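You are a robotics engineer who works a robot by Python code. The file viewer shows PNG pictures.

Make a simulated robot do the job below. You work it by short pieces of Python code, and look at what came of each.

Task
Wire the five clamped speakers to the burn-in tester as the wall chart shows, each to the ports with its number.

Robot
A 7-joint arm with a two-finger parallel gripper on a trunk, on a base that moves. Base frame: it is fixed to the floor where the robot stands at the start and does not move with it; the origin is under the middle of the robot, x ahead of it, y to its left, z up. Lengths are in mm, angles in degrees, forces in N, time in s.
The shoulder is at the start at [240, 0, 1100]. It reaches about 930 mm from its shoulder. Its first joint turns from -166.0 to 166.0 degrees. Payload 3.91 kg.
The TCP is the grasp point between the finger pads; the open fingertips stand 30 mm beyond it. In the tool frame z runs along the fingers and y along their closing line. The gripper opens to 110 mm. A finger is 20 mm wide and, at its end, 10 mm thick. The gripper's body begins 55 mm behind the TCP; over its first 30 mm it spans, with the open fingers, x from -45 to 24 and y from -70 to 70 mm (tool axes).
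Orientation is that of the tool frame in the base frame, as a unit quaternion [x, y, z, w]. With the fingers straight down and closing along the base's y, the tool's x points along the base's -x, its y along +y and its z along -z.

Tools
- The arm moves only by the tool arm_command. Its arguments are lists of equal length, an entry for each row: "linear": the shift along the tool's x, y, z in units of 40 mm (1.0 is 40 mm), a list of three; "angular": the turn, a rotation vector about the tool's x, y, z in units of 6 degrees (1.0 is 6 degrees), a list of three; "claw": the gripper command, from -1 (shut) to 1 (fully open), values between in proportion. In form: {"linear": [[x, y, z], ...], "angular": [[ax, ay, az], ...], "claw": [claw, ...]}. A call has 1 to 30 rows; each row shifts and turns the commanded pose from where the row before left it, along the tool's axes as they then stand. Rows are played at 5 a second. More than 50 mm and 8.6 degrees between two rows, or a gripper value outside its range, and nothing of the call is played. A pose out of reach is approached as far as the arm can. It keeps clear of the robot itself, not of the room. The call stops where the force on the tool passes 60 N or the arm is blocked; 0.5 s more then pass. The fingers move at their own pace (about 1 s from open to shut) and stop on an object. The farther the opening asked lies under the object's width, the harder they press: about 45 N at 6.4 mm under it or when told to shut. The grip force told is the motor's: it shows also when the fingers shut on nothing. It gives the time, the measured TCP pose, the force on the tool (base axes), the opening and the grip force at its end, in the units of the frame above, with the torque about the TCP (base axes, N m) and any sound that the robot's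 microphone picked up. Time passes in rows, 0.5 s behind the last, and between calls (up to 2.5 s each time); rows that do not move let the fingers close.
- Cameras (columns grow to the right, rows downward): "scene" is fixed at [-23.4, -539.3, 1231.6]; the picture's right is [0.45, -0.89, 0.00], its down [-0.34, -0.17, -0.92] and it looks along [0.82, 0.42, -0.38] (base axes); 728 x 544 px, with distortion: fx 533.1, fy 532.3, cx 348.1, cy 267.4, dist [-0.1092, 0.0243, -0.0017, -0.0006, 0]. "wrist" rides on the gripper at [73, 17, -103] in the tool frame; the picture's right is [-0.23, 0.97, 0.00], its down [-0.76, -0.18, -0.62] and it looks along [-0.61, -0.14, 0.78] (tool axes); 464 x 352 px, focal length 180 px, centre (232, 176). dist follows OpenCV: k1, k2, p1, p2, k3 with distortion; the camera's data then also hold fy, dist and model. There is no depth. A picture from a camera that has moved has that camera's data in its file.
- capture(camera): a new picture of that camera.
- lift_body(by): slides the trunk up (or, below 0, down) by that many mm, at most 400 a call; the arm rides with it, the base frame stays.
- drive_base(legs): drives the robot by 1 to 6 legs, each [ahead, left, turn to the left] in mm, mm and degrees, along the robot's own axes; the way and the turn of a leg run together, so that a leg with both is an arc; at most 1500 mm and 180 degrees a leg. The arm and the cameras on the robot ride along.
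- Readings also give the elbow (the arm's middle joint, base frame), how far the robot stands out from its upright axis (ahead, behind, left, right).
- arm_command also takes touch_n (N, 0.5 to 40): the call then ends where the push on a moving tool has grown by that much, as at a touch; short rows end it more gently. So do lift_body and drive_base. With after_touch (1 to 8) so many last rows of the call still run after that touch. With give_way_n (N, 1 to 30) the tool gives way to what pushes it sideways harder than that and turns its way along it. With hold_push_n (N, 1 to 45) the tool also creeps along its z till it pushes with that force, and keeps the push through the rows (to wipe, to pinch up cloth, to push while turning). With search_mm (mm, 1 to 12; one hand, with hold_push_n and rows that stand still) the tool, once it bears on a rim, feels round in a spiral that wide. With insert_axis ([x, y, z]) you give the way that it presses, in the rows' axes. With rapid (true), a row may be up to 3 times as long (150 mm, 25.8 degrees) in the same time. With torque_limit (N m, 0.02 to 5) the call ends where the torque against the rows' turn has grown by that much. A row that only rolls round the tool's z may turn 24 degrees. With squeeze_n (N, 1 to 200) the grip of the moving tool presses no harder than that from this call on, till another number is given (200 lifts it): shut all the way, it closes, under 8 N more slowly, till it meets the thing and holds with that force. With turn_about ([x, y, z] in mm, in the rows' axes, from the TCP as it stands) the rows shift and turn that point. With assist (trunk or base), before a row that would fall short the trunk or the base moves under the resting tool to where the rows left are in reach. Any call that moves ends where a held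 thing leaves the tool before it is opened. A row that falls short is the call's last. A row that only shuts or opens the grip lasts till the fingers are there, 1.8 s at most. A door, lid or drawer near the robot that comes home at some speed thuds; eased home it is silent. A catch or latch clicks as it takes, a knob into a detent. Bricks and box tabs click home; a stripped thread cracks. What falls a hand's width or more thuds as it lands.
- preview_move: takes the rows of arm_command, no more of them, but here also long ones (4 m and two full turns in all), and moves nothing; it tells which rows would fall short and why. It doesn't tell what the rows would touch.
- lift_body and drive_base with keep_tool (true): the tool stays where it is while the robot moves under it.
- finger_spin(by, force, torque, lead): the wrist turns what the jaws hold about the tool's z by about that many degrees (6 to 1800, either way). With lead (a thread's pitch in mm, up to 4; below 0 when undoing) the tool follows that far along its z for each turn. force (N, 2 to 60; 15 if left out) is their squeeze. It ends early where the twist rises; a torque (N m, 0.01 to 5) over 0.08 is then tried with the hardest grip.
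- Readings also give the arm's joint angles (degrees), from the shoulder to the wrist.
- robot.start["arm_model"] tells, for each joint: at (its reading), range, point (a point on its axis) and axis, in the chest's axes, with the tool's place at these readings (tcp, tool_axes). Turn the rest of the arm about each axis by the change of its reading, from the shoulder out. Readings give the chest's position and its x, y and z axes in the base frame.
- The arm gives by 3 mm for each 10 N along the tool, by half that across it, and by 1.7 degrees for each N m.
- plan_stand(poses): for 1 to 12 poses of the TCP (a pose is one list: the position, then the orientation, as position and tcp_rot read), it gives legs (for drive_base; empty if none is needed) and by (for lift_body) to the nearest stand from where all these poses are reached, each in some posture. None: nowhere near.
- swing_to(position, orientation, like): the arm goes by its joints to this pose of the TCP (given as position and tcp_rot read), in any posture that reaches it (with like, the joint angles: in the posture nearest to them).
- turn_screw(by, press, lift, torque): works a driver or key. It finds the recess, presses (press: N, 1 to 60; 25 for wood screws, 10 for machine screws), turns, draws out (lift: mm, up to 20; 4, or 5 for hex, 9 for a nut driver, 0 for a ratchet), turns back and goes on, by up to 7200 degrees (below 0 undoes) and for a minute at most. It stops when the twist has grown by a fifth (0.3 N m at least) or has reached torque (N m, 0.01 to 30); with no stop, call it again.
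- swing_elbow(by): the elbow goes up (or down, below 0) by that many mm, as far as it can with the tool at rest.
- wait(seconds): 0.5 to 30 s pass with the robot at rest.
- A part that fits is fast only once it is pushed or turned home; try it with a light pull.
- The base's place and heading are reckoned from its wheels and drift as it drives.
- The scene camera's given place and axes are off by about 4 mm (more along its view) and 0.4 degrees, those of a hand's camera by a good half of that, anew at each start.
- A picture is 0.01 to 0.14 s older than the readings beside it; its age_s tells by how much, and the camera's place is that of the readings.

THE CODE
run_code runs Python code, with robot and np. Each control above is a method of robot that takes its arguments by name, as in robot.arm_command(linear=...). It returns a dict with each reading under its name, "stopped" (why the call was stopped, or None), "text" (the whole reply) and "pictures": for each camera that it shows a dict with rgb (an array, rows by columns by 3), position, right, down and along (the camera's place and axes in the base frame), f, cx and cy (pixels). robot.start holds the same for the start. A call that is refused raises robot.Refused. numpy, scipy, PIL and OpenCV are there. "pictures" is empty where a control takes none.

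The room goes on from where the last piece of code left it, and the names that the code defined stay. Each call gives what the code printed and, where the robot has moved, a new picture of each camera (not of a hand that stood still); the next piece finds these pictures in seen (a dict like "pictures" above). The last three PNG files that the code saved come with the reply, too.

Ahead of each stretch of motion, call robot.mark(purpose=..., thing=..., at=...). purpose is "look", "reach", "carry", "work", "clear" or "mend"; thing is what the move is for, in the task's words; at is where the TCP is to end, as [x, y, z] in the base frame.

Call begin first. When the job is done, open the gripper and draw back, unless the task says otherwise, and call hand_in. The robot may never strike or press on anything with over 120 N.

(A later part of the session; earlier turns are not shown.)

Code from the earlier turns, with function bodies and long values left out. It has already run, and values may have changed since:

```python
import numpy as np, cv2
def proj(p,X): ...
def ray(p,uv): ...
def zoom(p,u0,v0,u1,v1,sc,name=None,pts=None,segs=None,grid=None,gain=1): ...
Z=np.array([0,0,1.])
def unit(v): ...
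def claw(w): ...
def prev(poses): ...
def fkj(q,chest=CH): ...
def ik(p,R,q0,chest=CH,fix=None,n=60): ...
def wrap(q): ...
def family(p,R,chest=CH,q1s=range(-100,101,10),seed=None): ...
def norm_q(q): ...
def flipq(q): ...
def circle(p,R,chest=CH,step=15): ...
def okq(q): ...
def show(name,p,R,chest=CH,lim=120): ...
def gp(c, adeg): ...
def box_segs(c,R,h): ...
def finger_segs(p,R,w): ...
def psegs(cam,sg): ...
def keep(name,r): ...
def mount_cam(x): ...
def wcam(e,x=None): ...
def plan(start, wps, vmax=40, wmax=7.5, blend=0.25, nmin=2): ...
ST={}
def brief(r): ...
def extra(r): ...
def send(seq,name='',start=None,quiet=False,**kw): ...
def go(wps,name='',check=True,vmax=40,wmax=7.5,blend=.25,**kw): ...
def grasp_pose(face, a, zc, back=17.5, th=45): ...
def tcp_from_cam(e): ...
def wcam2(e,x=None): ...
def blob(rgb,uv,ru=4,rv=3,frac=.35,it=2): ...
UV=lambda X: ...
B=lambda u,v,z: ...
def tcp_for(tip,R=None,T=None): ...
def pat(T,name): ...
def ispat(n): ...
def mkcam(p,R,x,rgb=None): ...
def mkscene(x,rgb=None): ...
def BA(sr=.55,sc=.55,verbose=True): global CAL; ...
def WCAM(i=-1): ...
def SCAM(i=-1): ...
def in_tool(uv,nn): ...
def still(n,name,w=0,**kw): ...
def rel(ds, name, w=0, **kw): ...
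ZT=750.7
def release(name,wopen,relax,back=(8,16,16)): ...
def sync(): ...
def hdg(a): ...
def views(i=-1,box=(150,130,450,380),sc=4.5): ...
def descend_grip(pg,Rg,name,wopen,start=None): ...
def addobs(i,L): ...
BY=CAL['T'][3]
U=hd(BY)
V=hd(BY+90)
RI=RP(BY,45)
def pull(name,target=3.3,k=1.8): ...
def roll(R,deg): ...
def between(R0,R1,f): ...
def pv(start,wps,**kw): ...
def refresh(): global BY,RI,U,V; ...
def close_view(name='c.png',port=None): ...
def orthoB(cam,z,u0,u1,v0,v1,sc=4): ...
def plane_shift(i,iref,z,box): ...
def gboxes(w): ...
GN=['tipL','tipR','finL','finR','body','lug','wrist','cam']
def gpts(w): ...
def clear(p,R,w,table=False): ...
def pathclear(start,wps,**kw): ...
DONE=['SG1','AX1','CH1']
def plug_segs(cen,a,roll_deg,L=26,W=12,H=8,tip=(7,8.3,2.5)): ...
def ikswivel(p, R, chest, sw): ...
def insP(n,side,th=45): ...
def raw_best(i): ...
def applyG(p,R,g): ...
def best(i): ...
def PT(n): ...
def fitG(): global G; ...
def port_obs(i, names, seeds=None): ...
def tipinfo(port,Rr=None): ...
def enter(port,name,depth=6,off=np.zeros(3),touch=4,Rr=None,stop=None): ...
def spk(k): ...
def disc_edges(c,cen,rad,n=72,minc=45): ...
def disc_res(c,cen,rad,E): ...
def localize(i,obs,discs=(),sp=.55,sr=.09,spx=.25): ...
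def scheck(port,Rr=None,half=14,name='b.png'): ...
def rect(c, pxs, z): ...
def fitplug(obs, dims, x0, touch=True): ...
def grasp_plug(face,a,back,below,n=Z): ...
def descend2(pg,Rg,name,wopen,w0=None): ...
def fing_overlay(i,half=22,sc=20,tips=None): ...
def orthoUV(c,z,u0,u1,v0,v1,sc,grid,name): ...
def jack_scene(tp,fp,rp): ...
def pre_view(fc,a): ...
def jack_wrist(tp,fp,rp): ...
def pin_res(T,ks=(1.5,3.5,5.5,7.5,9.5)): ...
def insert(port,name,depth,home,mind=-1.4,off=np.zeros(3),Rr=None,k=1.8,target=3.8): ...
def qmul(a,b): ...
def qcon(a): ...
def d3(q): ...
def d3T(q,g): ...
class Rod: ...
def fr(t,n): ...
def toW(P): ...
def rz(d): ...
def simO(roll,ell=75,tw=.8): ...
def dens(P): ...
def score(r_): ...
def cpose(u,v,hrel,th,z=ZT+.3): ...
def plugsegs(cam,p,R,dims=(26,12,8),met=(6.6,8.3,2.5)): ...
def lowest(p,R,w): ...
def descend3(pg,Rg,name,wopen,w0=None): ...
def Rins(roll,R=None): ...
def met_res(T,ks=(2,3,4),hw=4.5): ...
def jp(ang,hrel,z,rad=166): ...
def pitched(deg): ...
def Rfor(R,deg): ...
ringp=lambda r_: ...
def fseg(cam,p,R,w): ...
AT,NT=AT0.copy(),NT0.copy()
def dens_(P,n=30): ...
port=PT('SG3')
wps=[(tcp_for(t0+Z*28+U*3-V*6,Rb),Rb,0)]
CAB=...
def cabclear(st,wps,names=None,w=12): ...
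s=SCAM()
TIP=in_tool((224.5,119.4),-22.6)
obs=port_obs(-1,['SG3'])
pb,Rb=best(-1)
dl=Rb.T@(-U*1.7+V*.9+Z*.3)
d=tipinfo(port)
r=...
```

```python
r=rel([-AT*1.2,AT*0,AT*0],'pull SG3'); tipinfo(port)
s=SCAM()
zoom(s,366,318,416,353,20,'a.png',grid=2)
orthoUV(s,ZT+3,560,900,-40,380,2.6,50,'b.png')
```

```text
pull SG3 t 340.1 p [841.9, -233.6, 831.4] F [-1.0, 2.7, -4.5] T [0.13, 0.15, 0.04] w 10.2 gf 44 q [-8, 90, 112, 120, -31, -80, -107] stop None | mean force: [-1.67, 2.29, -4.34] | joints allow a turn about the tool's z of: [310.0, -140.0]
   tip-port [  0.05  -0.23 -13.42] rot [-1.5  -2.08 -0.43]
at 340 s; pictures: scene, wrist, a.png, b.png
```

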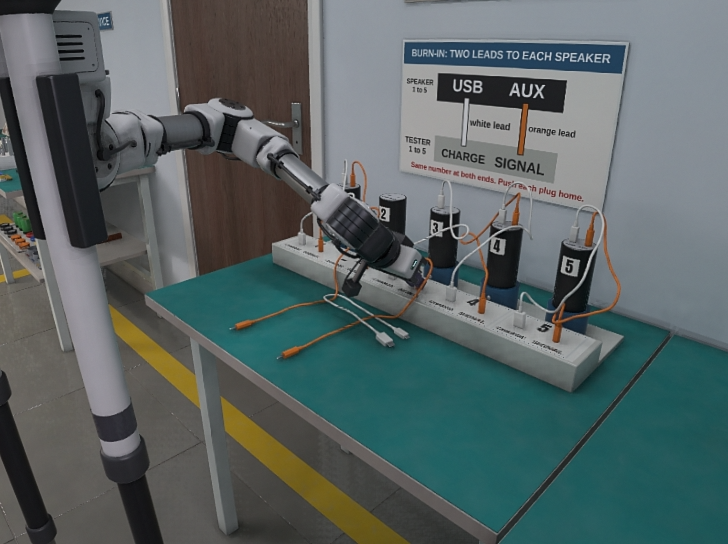

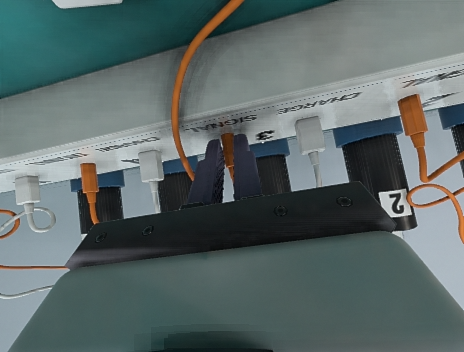

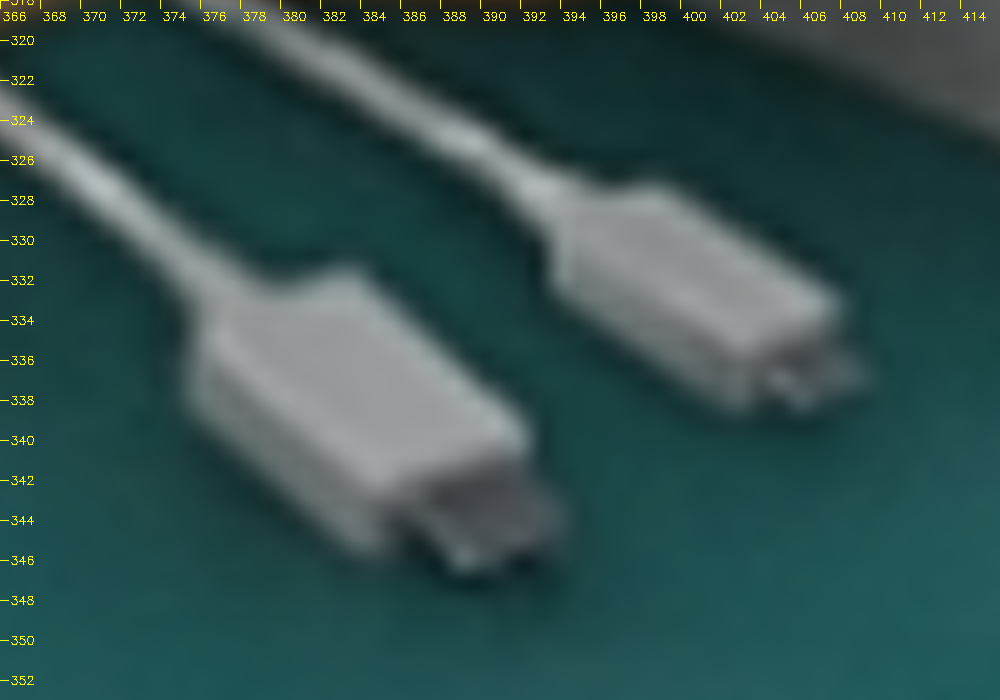

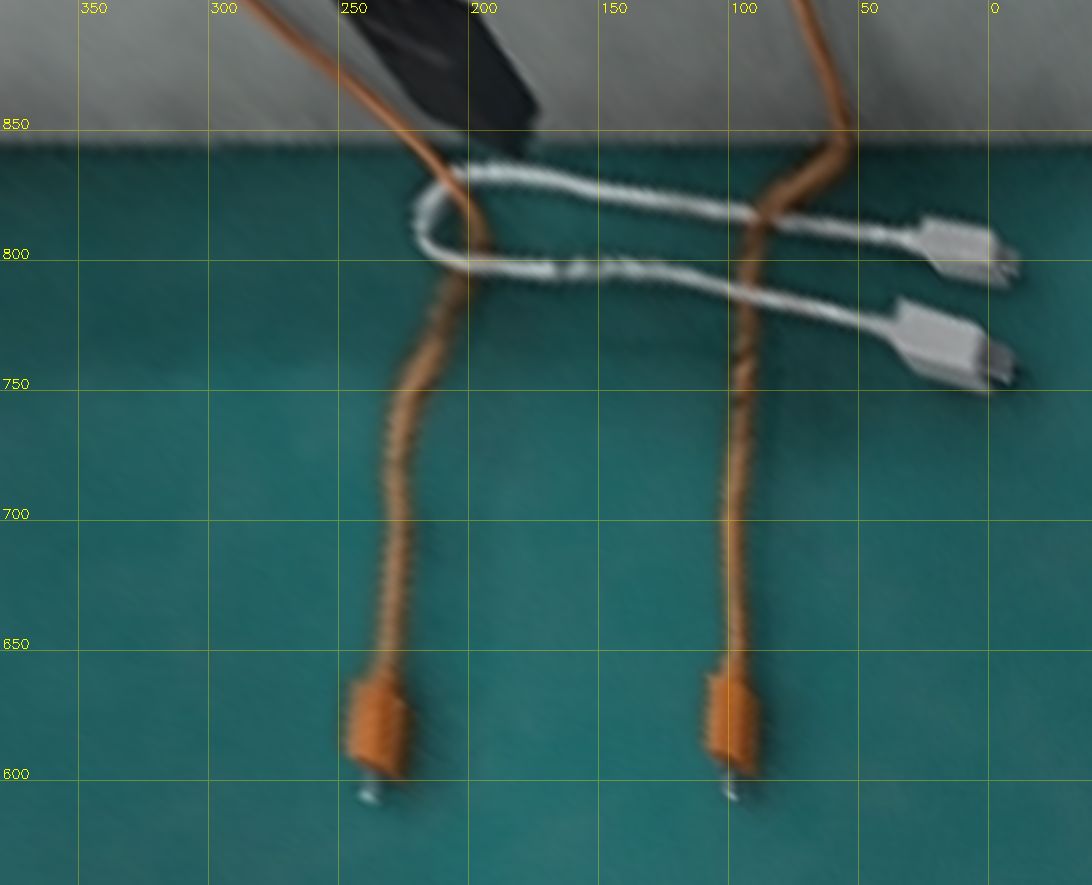

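```python
fc,a=rect(s,[(392.5,340.0),(384.8,342.5),(375.5,334.3),(383.3,331.2)],ZT+8.5); print(UV(fc),hdg(a)-BY)
cn=UV(fc-a*17.5); print(cn)
DONE.append('SG3')
for h in (-108,-100,-95,-90,-85):
    for th in (45,38):
        p_,R_=cpose(cn[0],cn[1],h,th); print(h,th,clear(p_,R_,30))
print(GN if not callable(GN) else '')
```

```text
rect face [ 717.99 -244.7   759.2 ] hdg -127.4 len 32.8 wid 16.2 18.1
[759.63   1.59 759.2 ] -108.6977507671824
[765.24  18.17 759.2 ]
-108 45 (2.5, 'tester', np.str_('body'))
-108 38 (10.4, 'tester', np.str_('body'))
-100 45 (9.6, 'tester', np.str_('body'))
-100 38 (14.3, 'tester', np.str_('body'))
-95 45 (15.0, 'tester', np.str_('body'))
-95 38 (18.2, 'tester', np.str_('body'))
-90 45 (20.8, 'tester', np.str_('body'))
-90 38 (22.9, 'tester', np.str_('body'))
-85 45 (27.1, 'tester', np.str_('body'))
-85 38 (28.2, 'tester', np.str_('body'))
['tipL', 'tipR', 'finL', 'finR', 'body', 'lug', 'wrist', 'cam']
at 340 s; pictures: none, as the robot has not moved
```

```python
obsA=[(s,(0,8.5,4.25),(392.5,340.0)),(s,(0,-8.5,4.25),(384.8,342.5)),(s,(-26,-8.5,4.25),(375.5,334.3)),(s,(-26,8.5,4.25),(383.3,331.2)),(s,(0,-8.5,-4.25),(384.5,346.2)),(s,(-26,-8.5,-4.25),(375.3,338.4))]
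pp,Rp=fitplug(obsA,(26,17,8.5),np.r_[fc-Z*4,BY-100,5,0],touch=True); print(UV(pp),hdg(Rp[:,0])-BY)
zoom(s,366,318,416,353,20,'a.png',grid=2,segs=plugsegs(s,pp,Rp,(26,17,8.5),(9,12,4.5)))
```

```text
plug face [ 719.07 -243.95  755.05] hdg -118.0 pitch(tip down) 9.2 roll 1.1 sd [2.19 1.33 0.63 1.62 1.97 3.3 ] cost 1.4
   res [ 0.  -0.5  0.1  0.1  0.2  0.1  0.   0.2 -0.2  0.2 -0.1 -0.2 -0.  -0.   0. ]
[759.32  -0.57 755.05] -99.34020504963912
at 340 s; pictures: a.png
```

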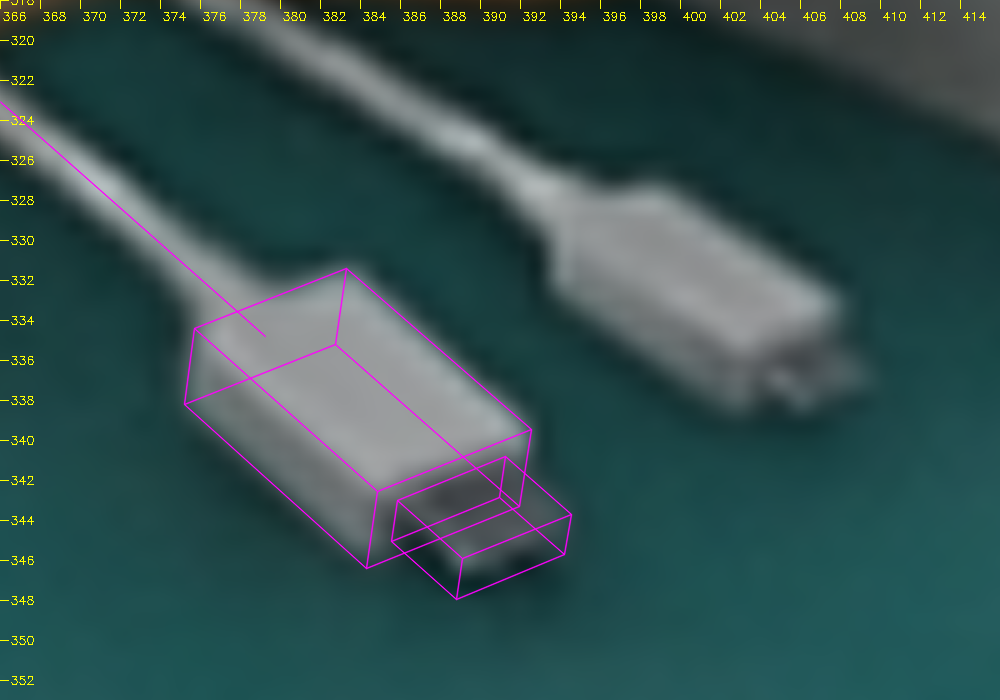

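```python
a=Rp[:,0]; pg,Rg=grasp_plug(pp,a,17.5,5.3,Z); print(UV(pg),lowest(pg,Rg,27),clear(pg,Rg,27),Rg@AT,a)
r=release('orange lead 3, first jack',19,2.2,back=(8,18,22))
sync(); pb,Rb=best(-1); print(UV(pb))
wps=[(B(785,48,860),between(Rb,Rg,.45),25),(pg+Z*42,between(Rb,Rg,.95),27),(pg+Z*22,Rg,27)]
print(pathclear((pb,Rb,19),wps),pv((pb,Rb,19),wps))
s=SCAM(); zoom(s,340,230,470,360,7,'a.png',grid=10,segs=plugsegs(s,pp,Rp,(26,17,8.5),(9,12,4.5)))
```

```text
[763.79  26.64 782.78] 1.9 (19.9, 'tester', np.str_('body')) [-0.46 -0.87 -0.16] [-0.46 -0.87 -0.16]
release t 342.0 p [811.2, -220.2, 863.7] F [0.1, 0.4, -0.7] T [-0.02, -0.01, -0.01] w 19.3 gf 0 q [-9, 92, 108, 127, -34, -86, -109] stop None | joints allow a turn about the tool's z of: [310.0, -140.0]
[837.33  47.43 864.19]
(18, 0, (29.8, 'SG3', np.str_('tipL'))) (18, 'every row is in reach')
at 342 s; pictures: scene, wrist, a.png
```

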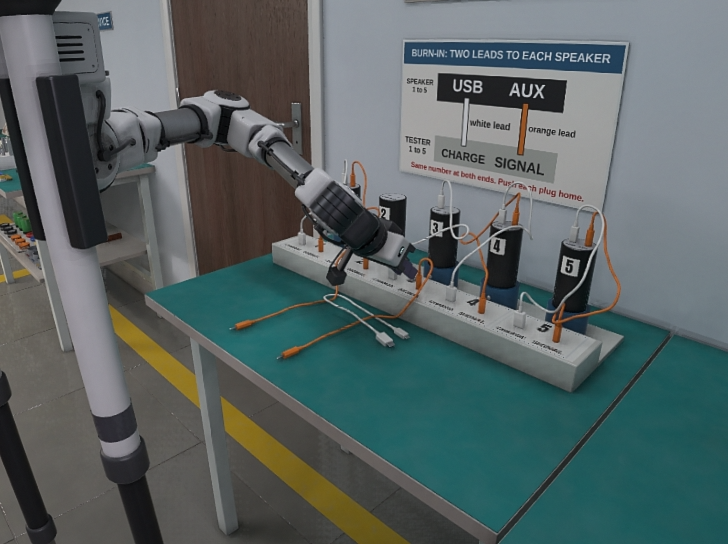

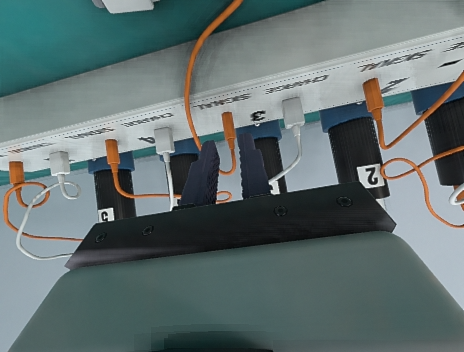

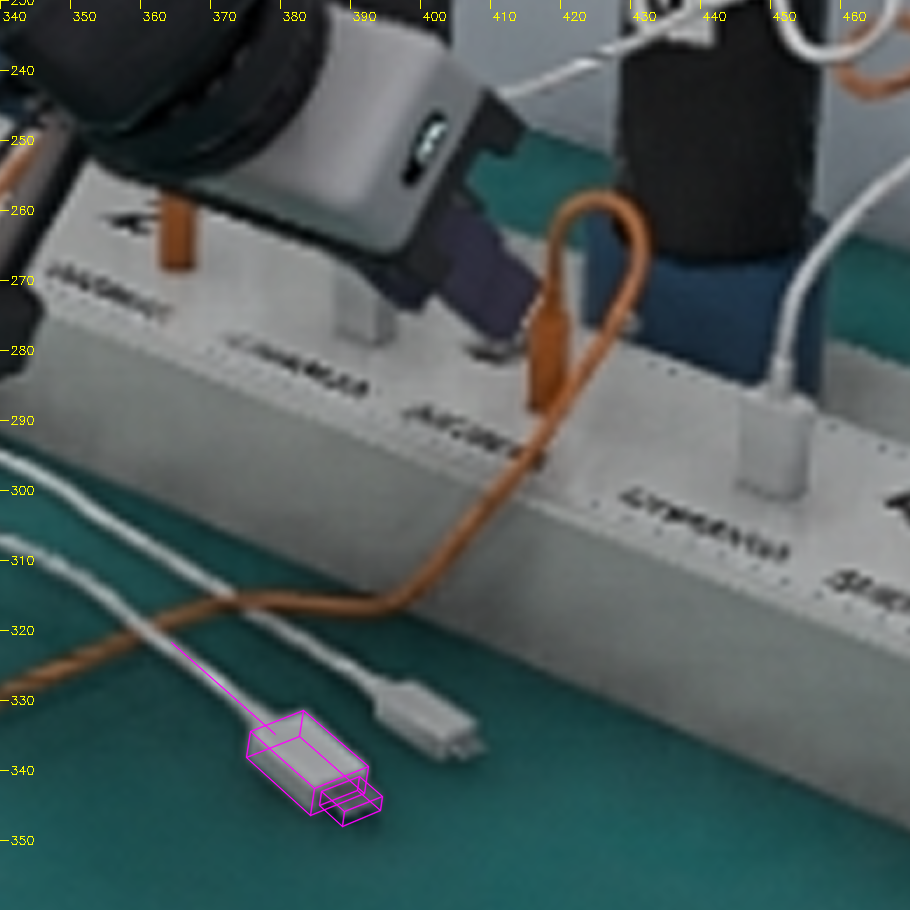

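```python
c=WCAM(); s=SCAM()
zoom(c,160,0,270,180,5,'a.png',grid=10)
def tricurve(s,qs,c,wpx,t0=700,t1=1250):
    wc=dens_(wpx); out=[]
    for q in qs:
        d=ray(s,q); ts=np.arange(t0,t1,1.); X=s['position']+ts[:,None]*unit(d); X=X[X[:,2]>ZT]; X=X[(X-c['position'])@c['along']>5]; uv=proj(c,X); D=np.linalg.norm(uv[:,None]-wc[None],axis=2).min(1); i=D.argmin(); print(q,UV(X[i]).round(),D[i].round(1),uv[i].round()); out.append(tuple(UV(X[i]).round()))
    return out
o=tricurve(s,[(431,266),(426,280),(416,295),(406,306),(397,316),(385,316),(373,315.5)],c,[(198,150),(190,128),(186,100),(188,70),(197,45),(215,25),(240,0),(260,-20)])
```

```text
(431, 266) [895.  18. 854.] 21.1 [209. 168.]
(426, 280) [877.  14. 832.] 0.3 [197. 145.]
(416, 295) [854.  18. 808.] 0.1 [188. 111.]
(406, 306) [839.  28. 788.] 0.5 [187.  75.]
(397, 316) [839.  48. 759.] 0.3 [207.  33.]
(385, 316) [830.  71. 754.] 0.4 [233.   7.]
(373, 315.5) [818.  91. 752.] 4.8 [261. -25.]
at 342 s; pictures: a.png
```

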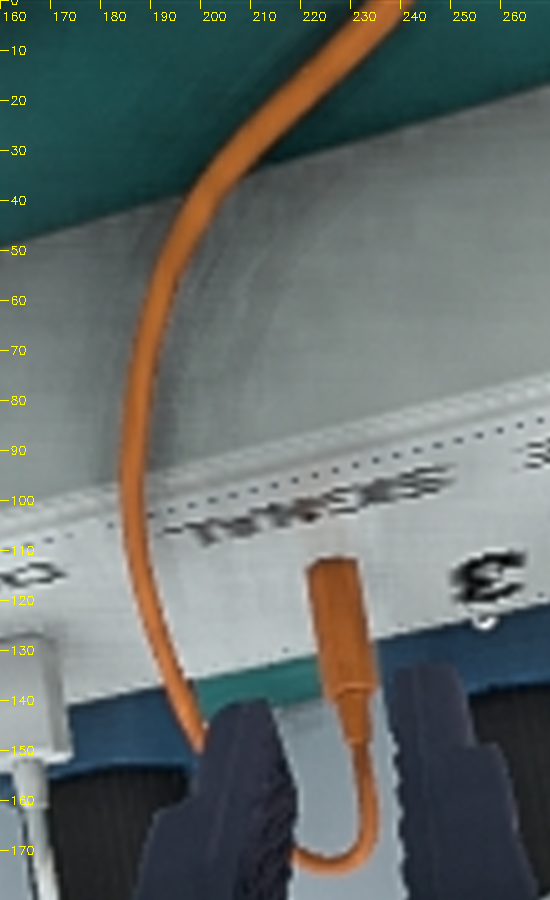

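```python
CAB['O3']=[(895,45,840),(895,40,862),(893,18,856),(877,14,832),(854,18,808),(839,28,788),(839,48,759),(830,71,754),(815,88,757),(780,92,755)]
print(cabclear((pb,Rb,19),wps+[(pg,Rg,27)],w=27))
robot.mark(purpose='reach',thing='white lead 2, big plug',at=pg.round().tolist())
r=go(wps,'pre CH2')
c=WCAM(); zoom(c,195,110,265,180,13,'a.png',grid=5,segs=plugsegs(c,pp,Rp,(26,17,8.5),(9,12,4.5)))
```

```text
{'O2': (95.0, 17, 'wrist'), 'W2': (51.4, 0, 'tipR'), 'O3': (23.8, 0, 'tipL')}
pre CH2 18 rows t 345.9 p [732.3, -217.3, 803.7] F [0.1, 0.4, -0.4] T [0.0, -0.01, -0.01] w 26.4 gf 0 q [-29, 53, 89, 117, -77, -76, -145] stop None | joints allow a turn about the tool's z of: [320.0, -30.0]
    err [ 0.27  2.3  -1.08] [ 0.09 -0.14  0.3 ]
at 346 s; pictures: scene, wrist, a.png
```

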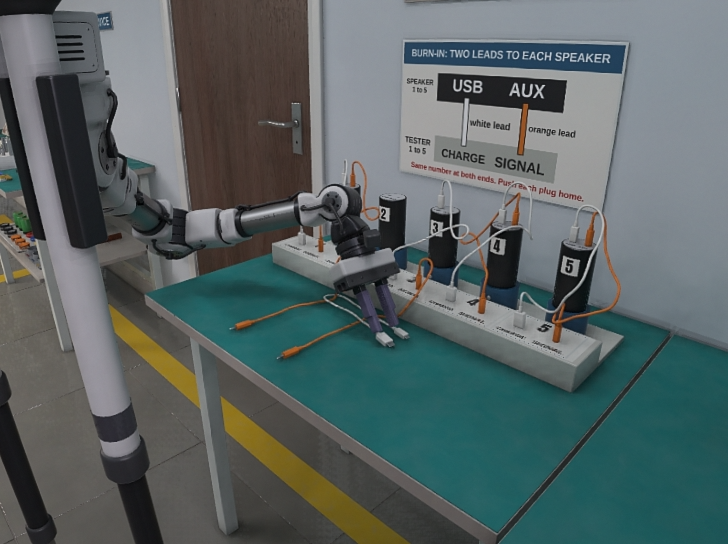

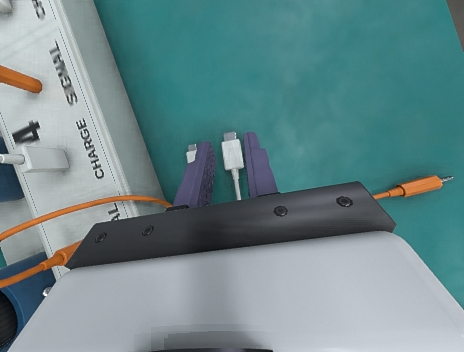

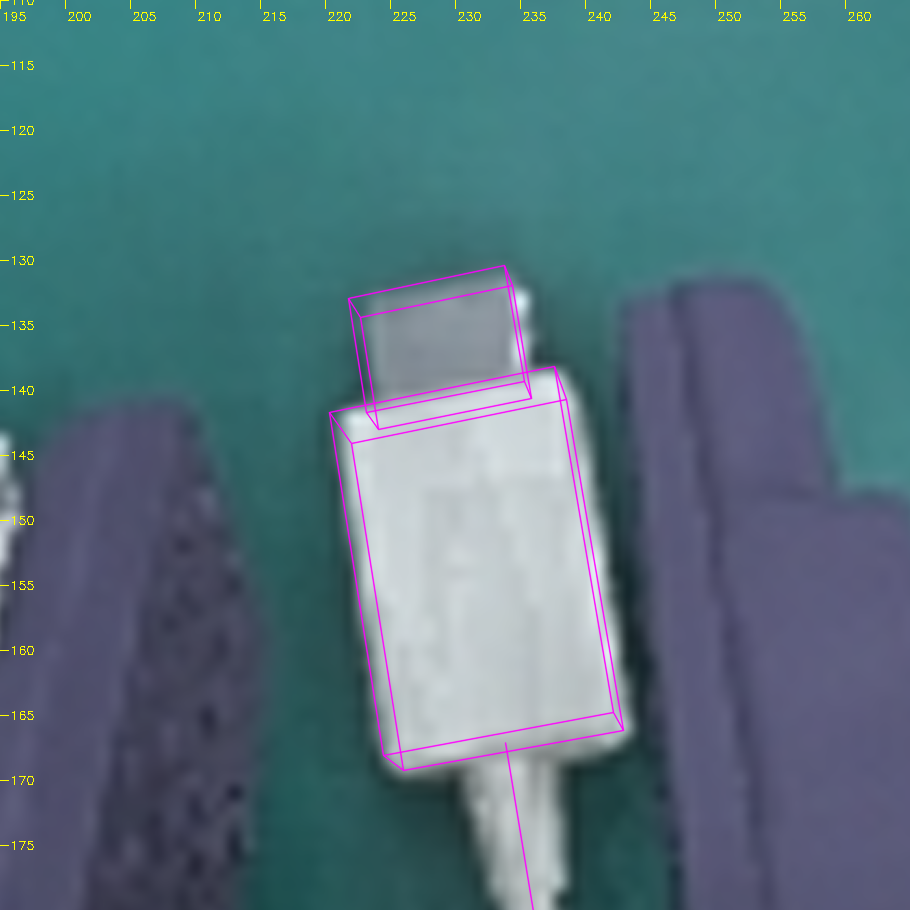

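```python
obs2=[(c,(0,8.5,4.25),(220.9,141.8)),(c,(0,-8.5,4.25),(238.4,138.2)),(c,(-26,-8.5,4.25),(243.2,165.6)),(c,(-26,8.5,4.25),(224.8,168.9))]+obsA
pp,Rp=fitplug(obs2,(26,17,8.5),np.r_[pp,-118,9,0],touch=True)
a=Rp[:,0]; pg,Rg=grasp_plug(pp,a,17.5,5.0,Z); print(UV(pg),lowest(pg,Rg,25),clear(pg,Rg,27))
r=descend3(pg,Rg,'grip CH2',25,26.4)
close_view('a.png'); s=SCAM(); zoom(s,366,318,416,353,20,'b.png',grid=2,segs=plugsegs(s,pp,Rp,(26,17,8.5),(9,12,4.5)))
pb,Rb=best(-1); print('plug in tool',Rb.T@(pp-pb)@NT,Rb.T@a)
```

```text
plug face [ 718.82 -243.26  755.31] hdg -118.3 pitch(tip down) 8.4 roll 2.2 sd [0.31 0.29 0.54 0.78 1.69 2.79] cost 3.3
   res [ 0.   0.2 -0.   0.4 -0.3 -0.2  0.2 -0.4 -0.  -0.7 -0.   0.   0.1  0.2 -0.   0.2 -0.2  0.1 -0.  -0.1  0.3  0.   0.1]
[763.53  27.49 782.99] 2.2 (19.6, 'tester', np.str_('body'))
grip CH2 7 rows t 347.8 p [735.3, -216.4, 784.3] F [-0.5, -0.3, 0.6] T [-0.01, 0.04, 0.01] w 16.7 gf 45 q [-30, 51, 91, 115, -77, -75, -141] stop None | mean force: [-0.77, -0.59, 1.31] | joints allow a turn about the tool's z of: [310.0, -30.0]
    err [3.25 2.32 1.31] [-0.37  0.3  -0.02]
plug in tool -24.85151479693925 [ 0.7  -0.    0.71]
at 348 s; pictures: scene, wrist, a.png, b.png
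```

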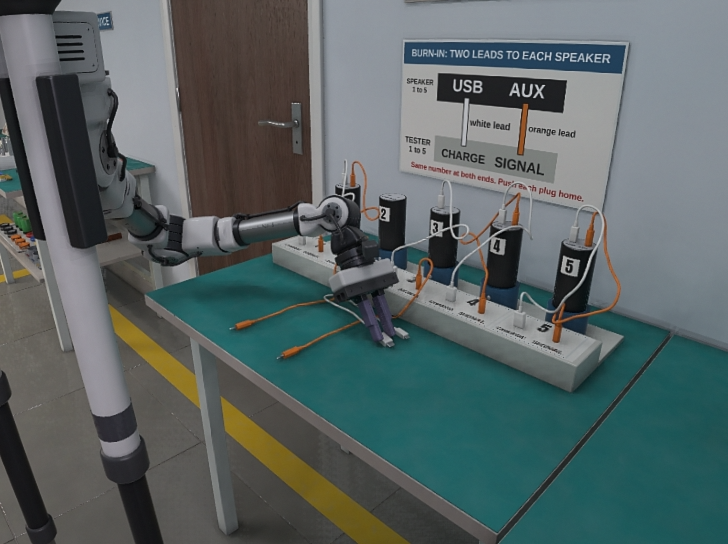

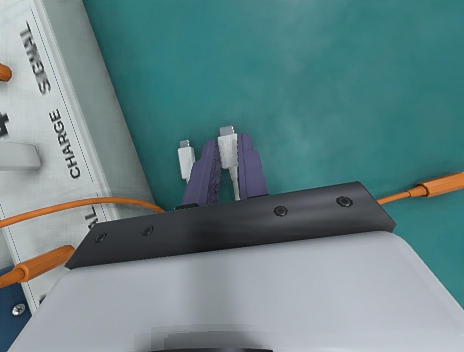

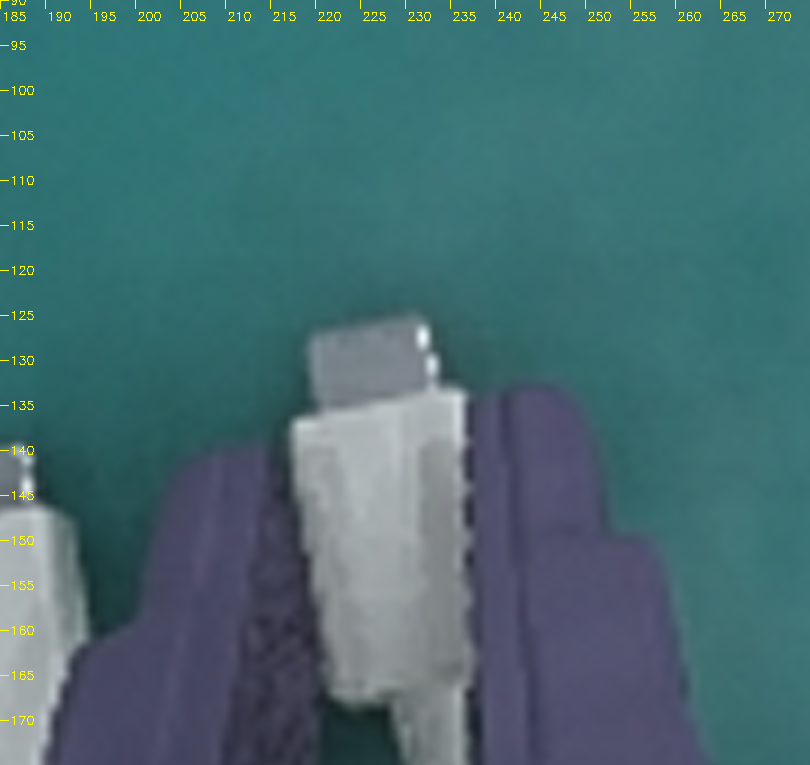

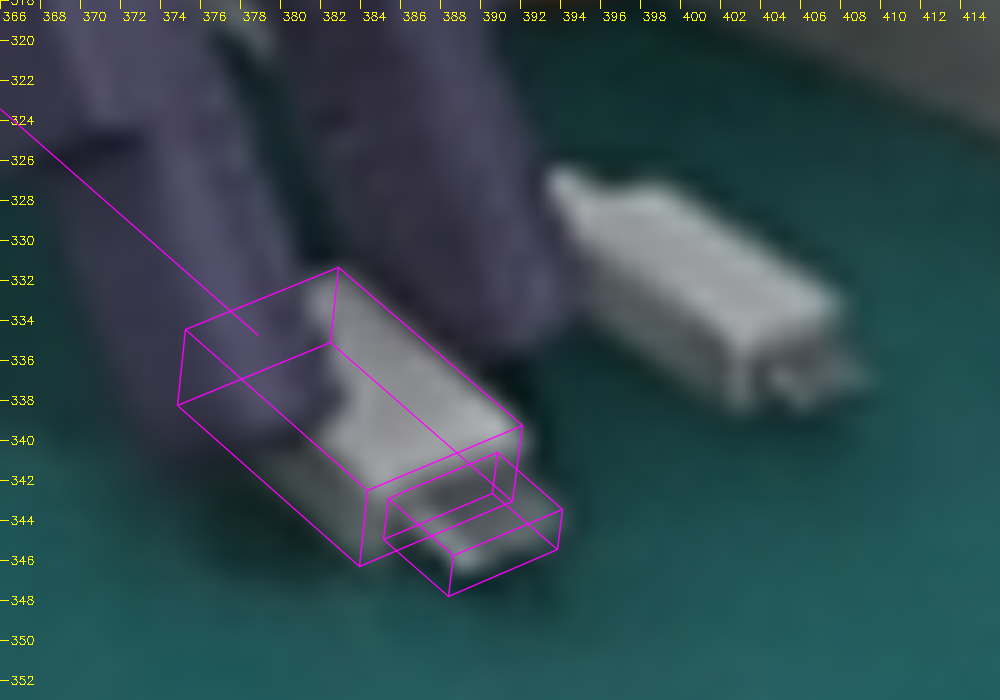

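```python
TIP=in_tool((225.6,126.1),-22.5)-2.25*NT; print(TIP,TIP@AT)
port=PT('CH2'); sync(); pb,Rb=best(-1); t0=pb+Rb@TIP; print(UV(t0))
wps=[(tcp_for(t0+Z*26-U*4+V*5,Rb),Rb,0)]
for (u,v,z),f in (((722,55,822),.22),((700,165,848),.6),((750,252,850),.92),((850,254,836),1)):
    R=between(Rb,RI,f); wps.append((tcp_for(B(u,v,z),R),R,0))
wps.append((tcp_for(port+Z*12),RI,0))
print(pathclear((pb,Rb,0),wps),pv((pb,Rb,0),wps),cabclear((pb,Rb,0),wps,w=17))
print(ST['r']['text'])
```

```text
[10.87  0.45 45.87] 40.12435431970923
[756.74  -8.22 754.22]
(21, 20, (23.7, 'tester', np.str_('tipL'))) (21, 'would fall short: row 10, 11, 12, 13, 14, 15 (row 10: joint 4 at its end (1 is at the shoulder); short by 4.0 mm and 1.0 degrees; another posture of the arm reaches the last pose; with assist the robot looks for a place from which the rows are in reach)') {'O2': (15.5, 20, 'finL'), 'W2': (65.0, 0, 'body'), 'O3': (51.1, 0, 'finL')}
t: 347.8
position: [735.3, -216.4, 784.3]
tcp_rot: [-0.486, 0.814, -0.162, -0.273]
contact_force: [-0.5, -0.3, 0.6]
mean force: [-0.77, -0.59, 1.31]
ft_torque: [-0.01, 0.04, 0.01]
gripper_width: 16.7
gripper_force: 45.4
joint angles: [-30.5, 51.4, 90.9, 114.8, -76.7, -75.3, -141.4]
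elbow: [702.2, 235.1, 878.7]
joints allow a turn about the tool's z of: [310.0, -30.0]
trunk travel left (down, up): [-618.0, 64.0]
robot x, y, heading: [204.7, 122.8, 0.0]
stands out: [643.0, 340.0, 340.0, 370.0]
chest position: [342.4, 121.7, 1102.5]
chest axes: [[1.0, 0.0037, 0.0], [-0.0037, 1.0, 0.0], [0.0, 0.0, 1.0]]
at 348 s; pictures: scene, wrist
```

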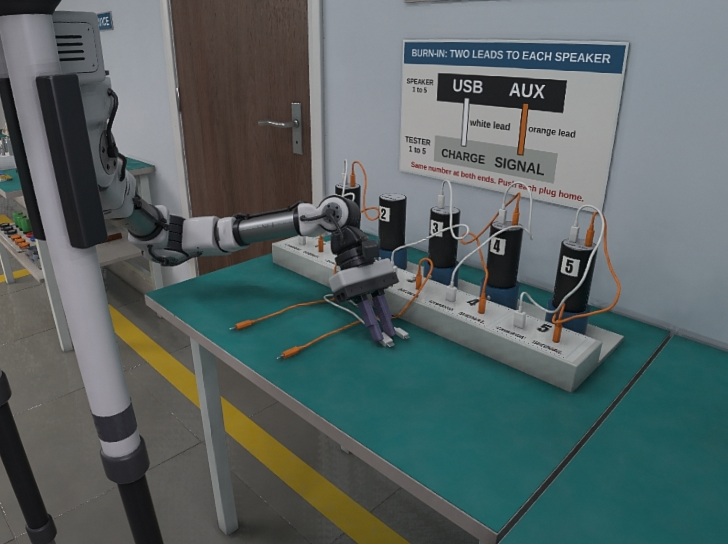

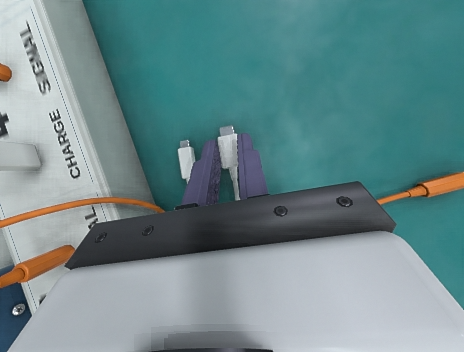

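```python
def mk(L):
    w_=[(tcp_for(t0+Z*26-U*2+V*5,Rb),Rb,0)]
    for (u,v,z),f in L:
        R=between(Rb,RI,f); w_.append((tcp_for(B(u,v,z),R),R,0))
    return w_+[(tcp_for(port+Z*12),RI,0)]
for L in ([((745,60,822),.18),((750,170,848),.5),((795,252,850),.82),((860,254,836),.98)],
          [((750,60,822),.18),((765,170,850),.5),((810,252,850),.85),((865,254,834),1)],
          [((740,60,822),.12),((735,170,845),.35),((785,258,850),.68),((858,256,836),.95)]):
    wps=mk(L); print(pathclear((pb,Rb,0),wps),pv((pb,Rb,0),wps),cabclear((pb,Rb,0),wps,w=17))
```

```text
(19, 18, (23.7, 'tester', np.str_('tipL'))) (19, 'every row is in reach') {'O2': (15.5, 18, 'finL'), 'W2': (63.9, 0, 'body'), 'O3': (49.9, 0, 'finL')}
(19, 18, (23.7, 'tester', np.str_('tipL'))) (19, 'every row is in reach') {'O2': (15.5, 18, 'finL'), 'W2': (63.9, 0, 'body'), 'O3': (49.9, 0, 'finL')}
(19, 18, (23.7, 'tester', np.str_('tipL'))) (19, 'every row is in reach') {'O2': (15.5, 18, 'finL'), 'W2': (63.9, 0, 'body'), 'O3': (50.0, 0, 'finL')}
at 348 s; pictures: scene, wrist
```

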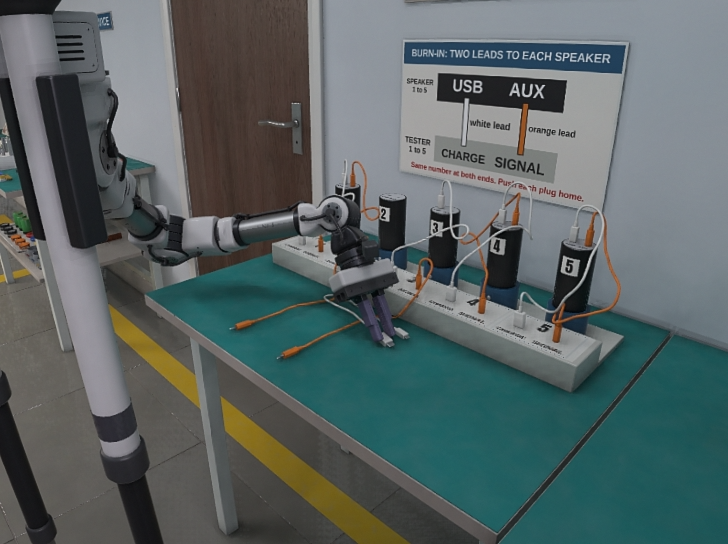

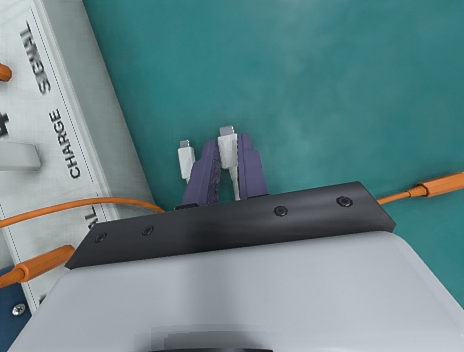

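```python
wps=mk([((745,60,822),.18),((750,170,850),.5),((795,252,850),.82),((860,254,836),.98)])
robot.mark(purpose='carry',thing='white lead 2, big plug to tester CHARGE 2',at=tcp_for(port-Z*9).round().tolist())
r=go(wps,'carry CH2')
tipinfo(port); close_view('a.png',port); scheck(port,half=20)
s=SCAM(); zoom(s,220,205,470,385,5.5,'c.png',grid=10,gain=1.2)
```

```text
carry CH2 19 rows t 352.0 p [906.5, -38.4, 851.7] F [0.0, -0.3, 0.2] T [0.01, 0.04, 0.0] w 16.7 gf 45 q [-47, 82, 106, 131, -30, -70, -78] stop None | joints allow a turn about the tool's z of: [300.0, -160.0]
    err [ 1.62  3.82 -0.12] [0.32 0.07 0.52]
   tip-port [-0.29 -0.35 12.21] rot [0.29 0.07 0.22]
   scene tip [343.36 254.5 ] port [343.36 259.66] per U,V,Z [[0.33, -0.12], [-0.32, -0.12], [-0.0, -0.43]]
at 352 s; pictures: scene, wrist, a.png, b.png, c.png
```

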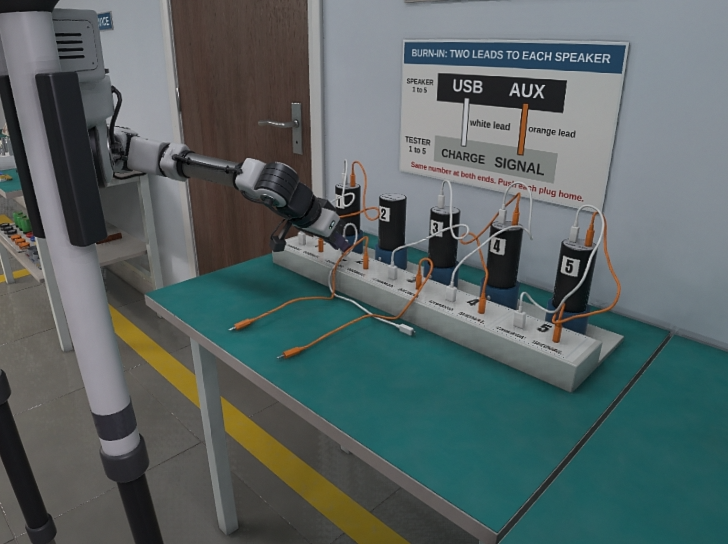

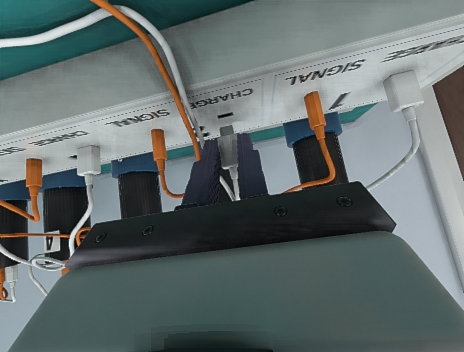

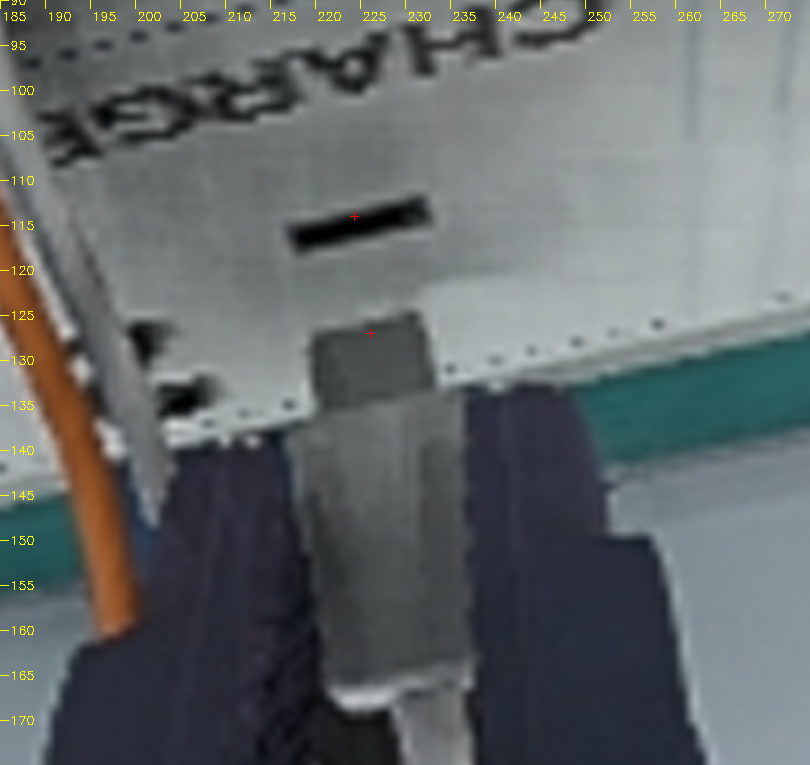

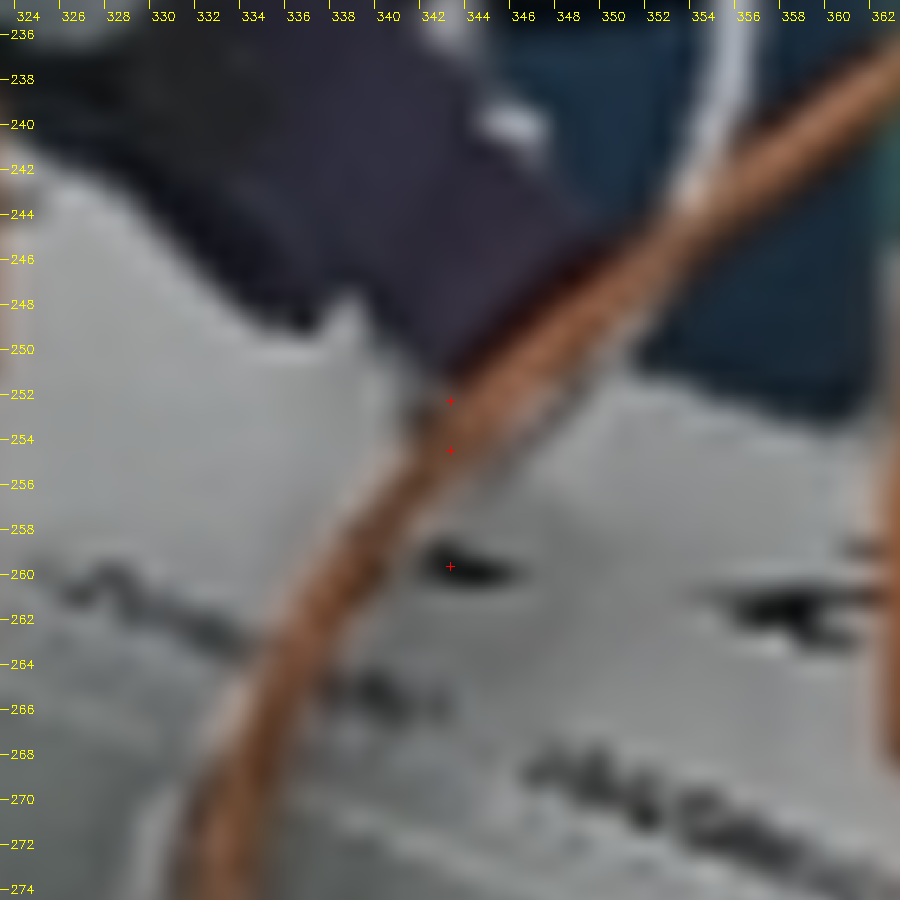

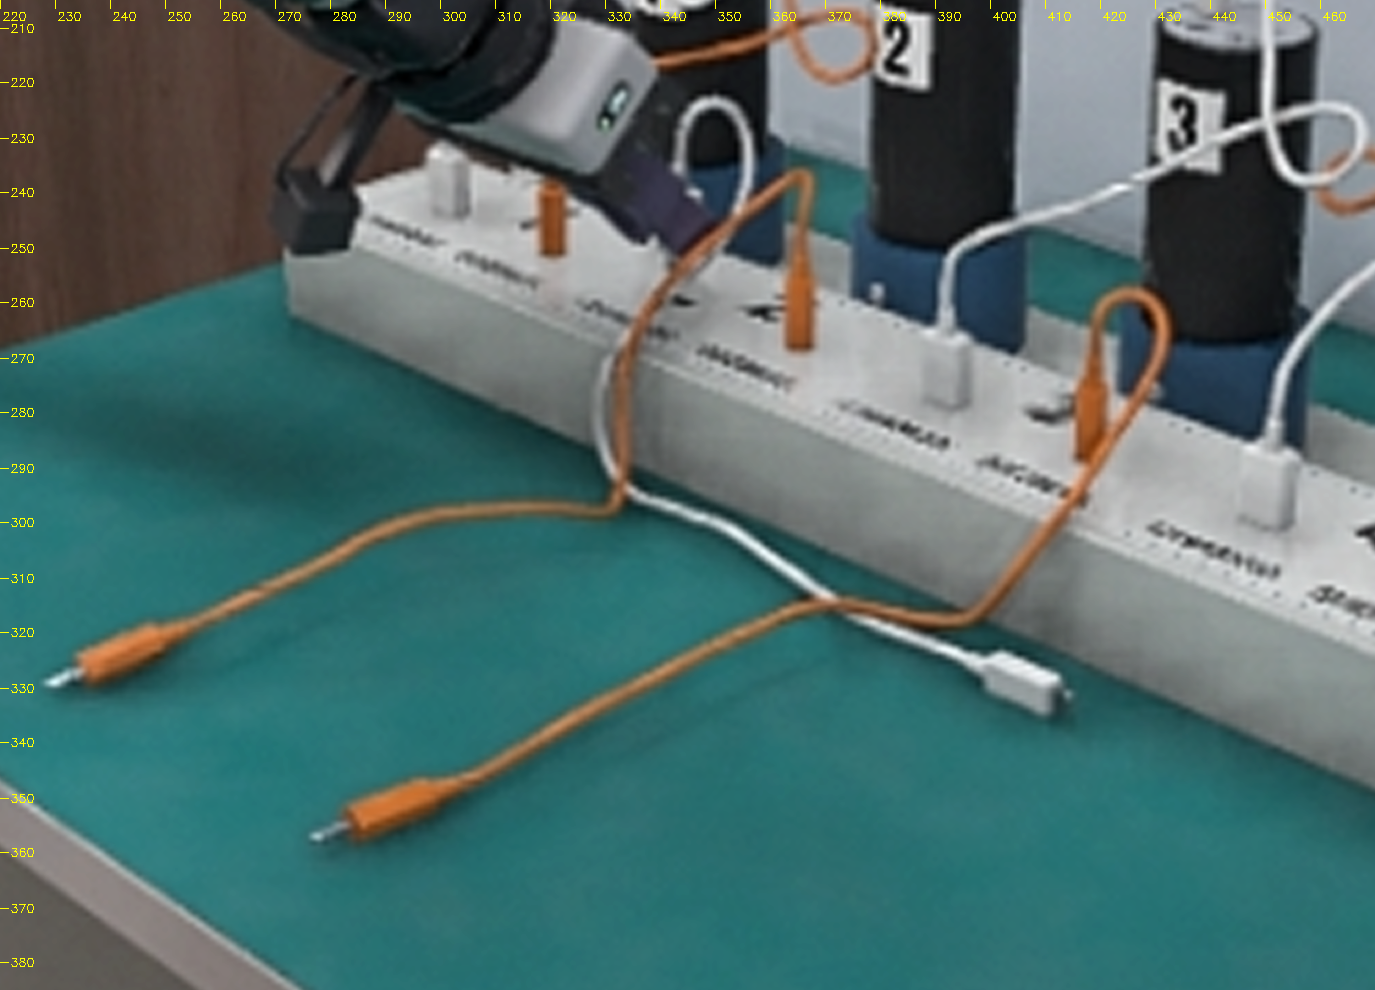

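```python
TIP=in_tool((225.4,125.8),-22.4)-2.25*NT; print(TIP,TIP@AT)
obs=port_obs(-1,['CH2']); print(obs)
localize(-1,obs); tipinfo(port)
robot.mark(purpose='work',thing='white lead 2, big plug into tester CHARGE 2',at=tcp_for(port-Z*9).round().tolist())
insert(port,'CH2',6.5,-9,k=1.9,target=4)
```

```text
[11.13  0.34 45.99] 40.38613150434357
[('CH2', array([224.6 , 115.04]))]
   loc [-0.28 -0.05 -0.71] [ 0.    0.01 -0.  ] CH2(-0.0,-0.1) {} cost 0.9
   tip-port [-0.68 -0.52 11.24] rot [0.29 0.08 0.22]
enter CH2 10 rows t 354.0 p [906.6, -36.5, 840.5] F [-2.0, 1.1, -0.1] T [0.01, 0.08, 0.0] w 16.7 gf 45 q [-47, 82, 107, 130, -29, -68, -79] stop stopped in row 8: the force on the tool changed by as much as was asked; the commanded pose now lies on the row's line, as far along as the tool got | joints allow a turn about the tool's z of: [300.0, -160.0] | stopped in row 8: the force on the tool changed by as much as was asked; the commanded pose now lies on the row's line, as far along as the tool got
    err [1.58 5.64 6.42] [ 0.01 -0.03  0.02]
   tip-port [-0.15  0.97  0.66] rot [-0.14  0.01 -0.28]
at 354 s; pictures: scene, wrist, a.png
```

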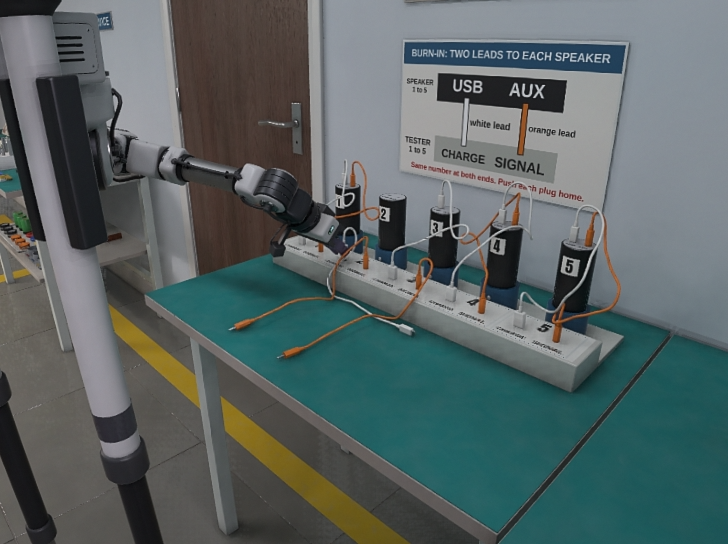

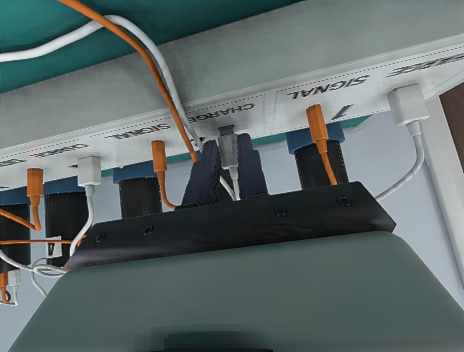

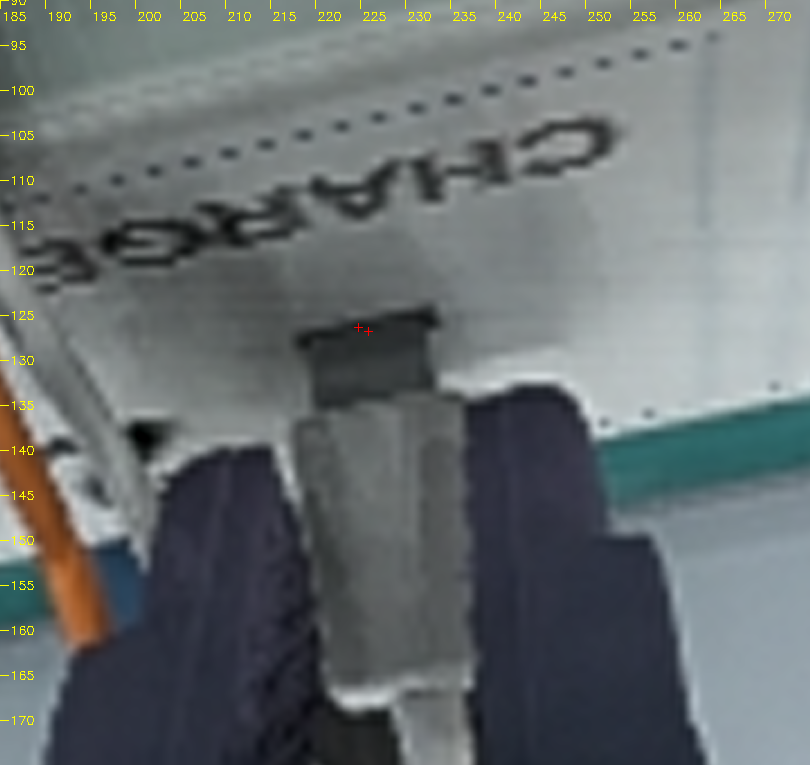

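```python
pb,Rb=best(-1); dl=Rb.T@(-U*1.0)
r=rel([dl],'shift CH2'); tipinfo(port)
r=still(8,'push CH2',hold_push_n=18,insert_axis=AT.tolist(),search_mm=2.0); d=tipinfo(port); print(r['text'][-300:])
if 'snap' in r['text'] and d[2]<-7:
    r=pull('pull CH2',5.5,1.9); tipinfo(port)
close_view('a.png',port)
```

```text
shift CH2 t 354.5 p [908.1, -36.9, 841.5] F [-0.4, 0.4, -0.2] T [-0.01, 0.03, 0.04] w 16.6 gf 45 q [-48, 82, 107, 131, -28, -68, -79] stop None | joints allow a turn about the tool's z of: [300.0, -160.0]
   tip-port [0.62 1.69 1.91] rot [-0.24 -0.28 -0.31]
push CH2 t 358.2 p [905.0, -36.3, 830.8] F [-1.8, 1.0, 2.8] T [0.07, 0.01, 0.03] w 16.6 gf 45 q [-48, 80, 109, 131, -22, -68, -80] stop stopped in row 8: it sank and bears again, or is held from two sides; the commanded pose is now the measured one | mean force: [-0.15, 0.34, 8.22] | joints allow a turn about the tool's z of: [310.0, -160.0] | the tool went since the first touch: [-1.5, 0.1, -7.4] | heard: snap | stopped in row 8: it sank and bears again, or is held from two sides; the commanded pose is now the measured one
   tip-port [-0.47  0.91 -7.33] rot [-0.9  -2.75  0.11]
22.8, 0.0]
stands out: [735.0, 340.0, 340.0, 340.0]
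chest position: [342.2, 122.4, 1100.8]
chest axes: [[1.0, 0.0037, 0.0005], [-0.0037, 1.0, -0.0002], [-0.0005, 0.0002, 1.0]]
heard: snap
stopped in row 8: it sank and bears again, or is held from two sides; the commanded pose is now the measured one
pull CH2 t 359.1 p [905.3, -36.4, 831.0] F [-2.7, 2.6, -3.5] T [0.06, 0.2, 0.0] w 16.6 gf 45 q [-48, 80, 109, 131, -23, -68, -80] stop None | mean force: [-2.06, 1.61, -3.82] | joints allow a turn about the tool's z of: [310.0, -160.0]
   tip-port [ 0.34  0.87 -7.56] rot [-0.71 -2.19  0.06]
at 359 s; pictures: scene, wrist, a.png
```

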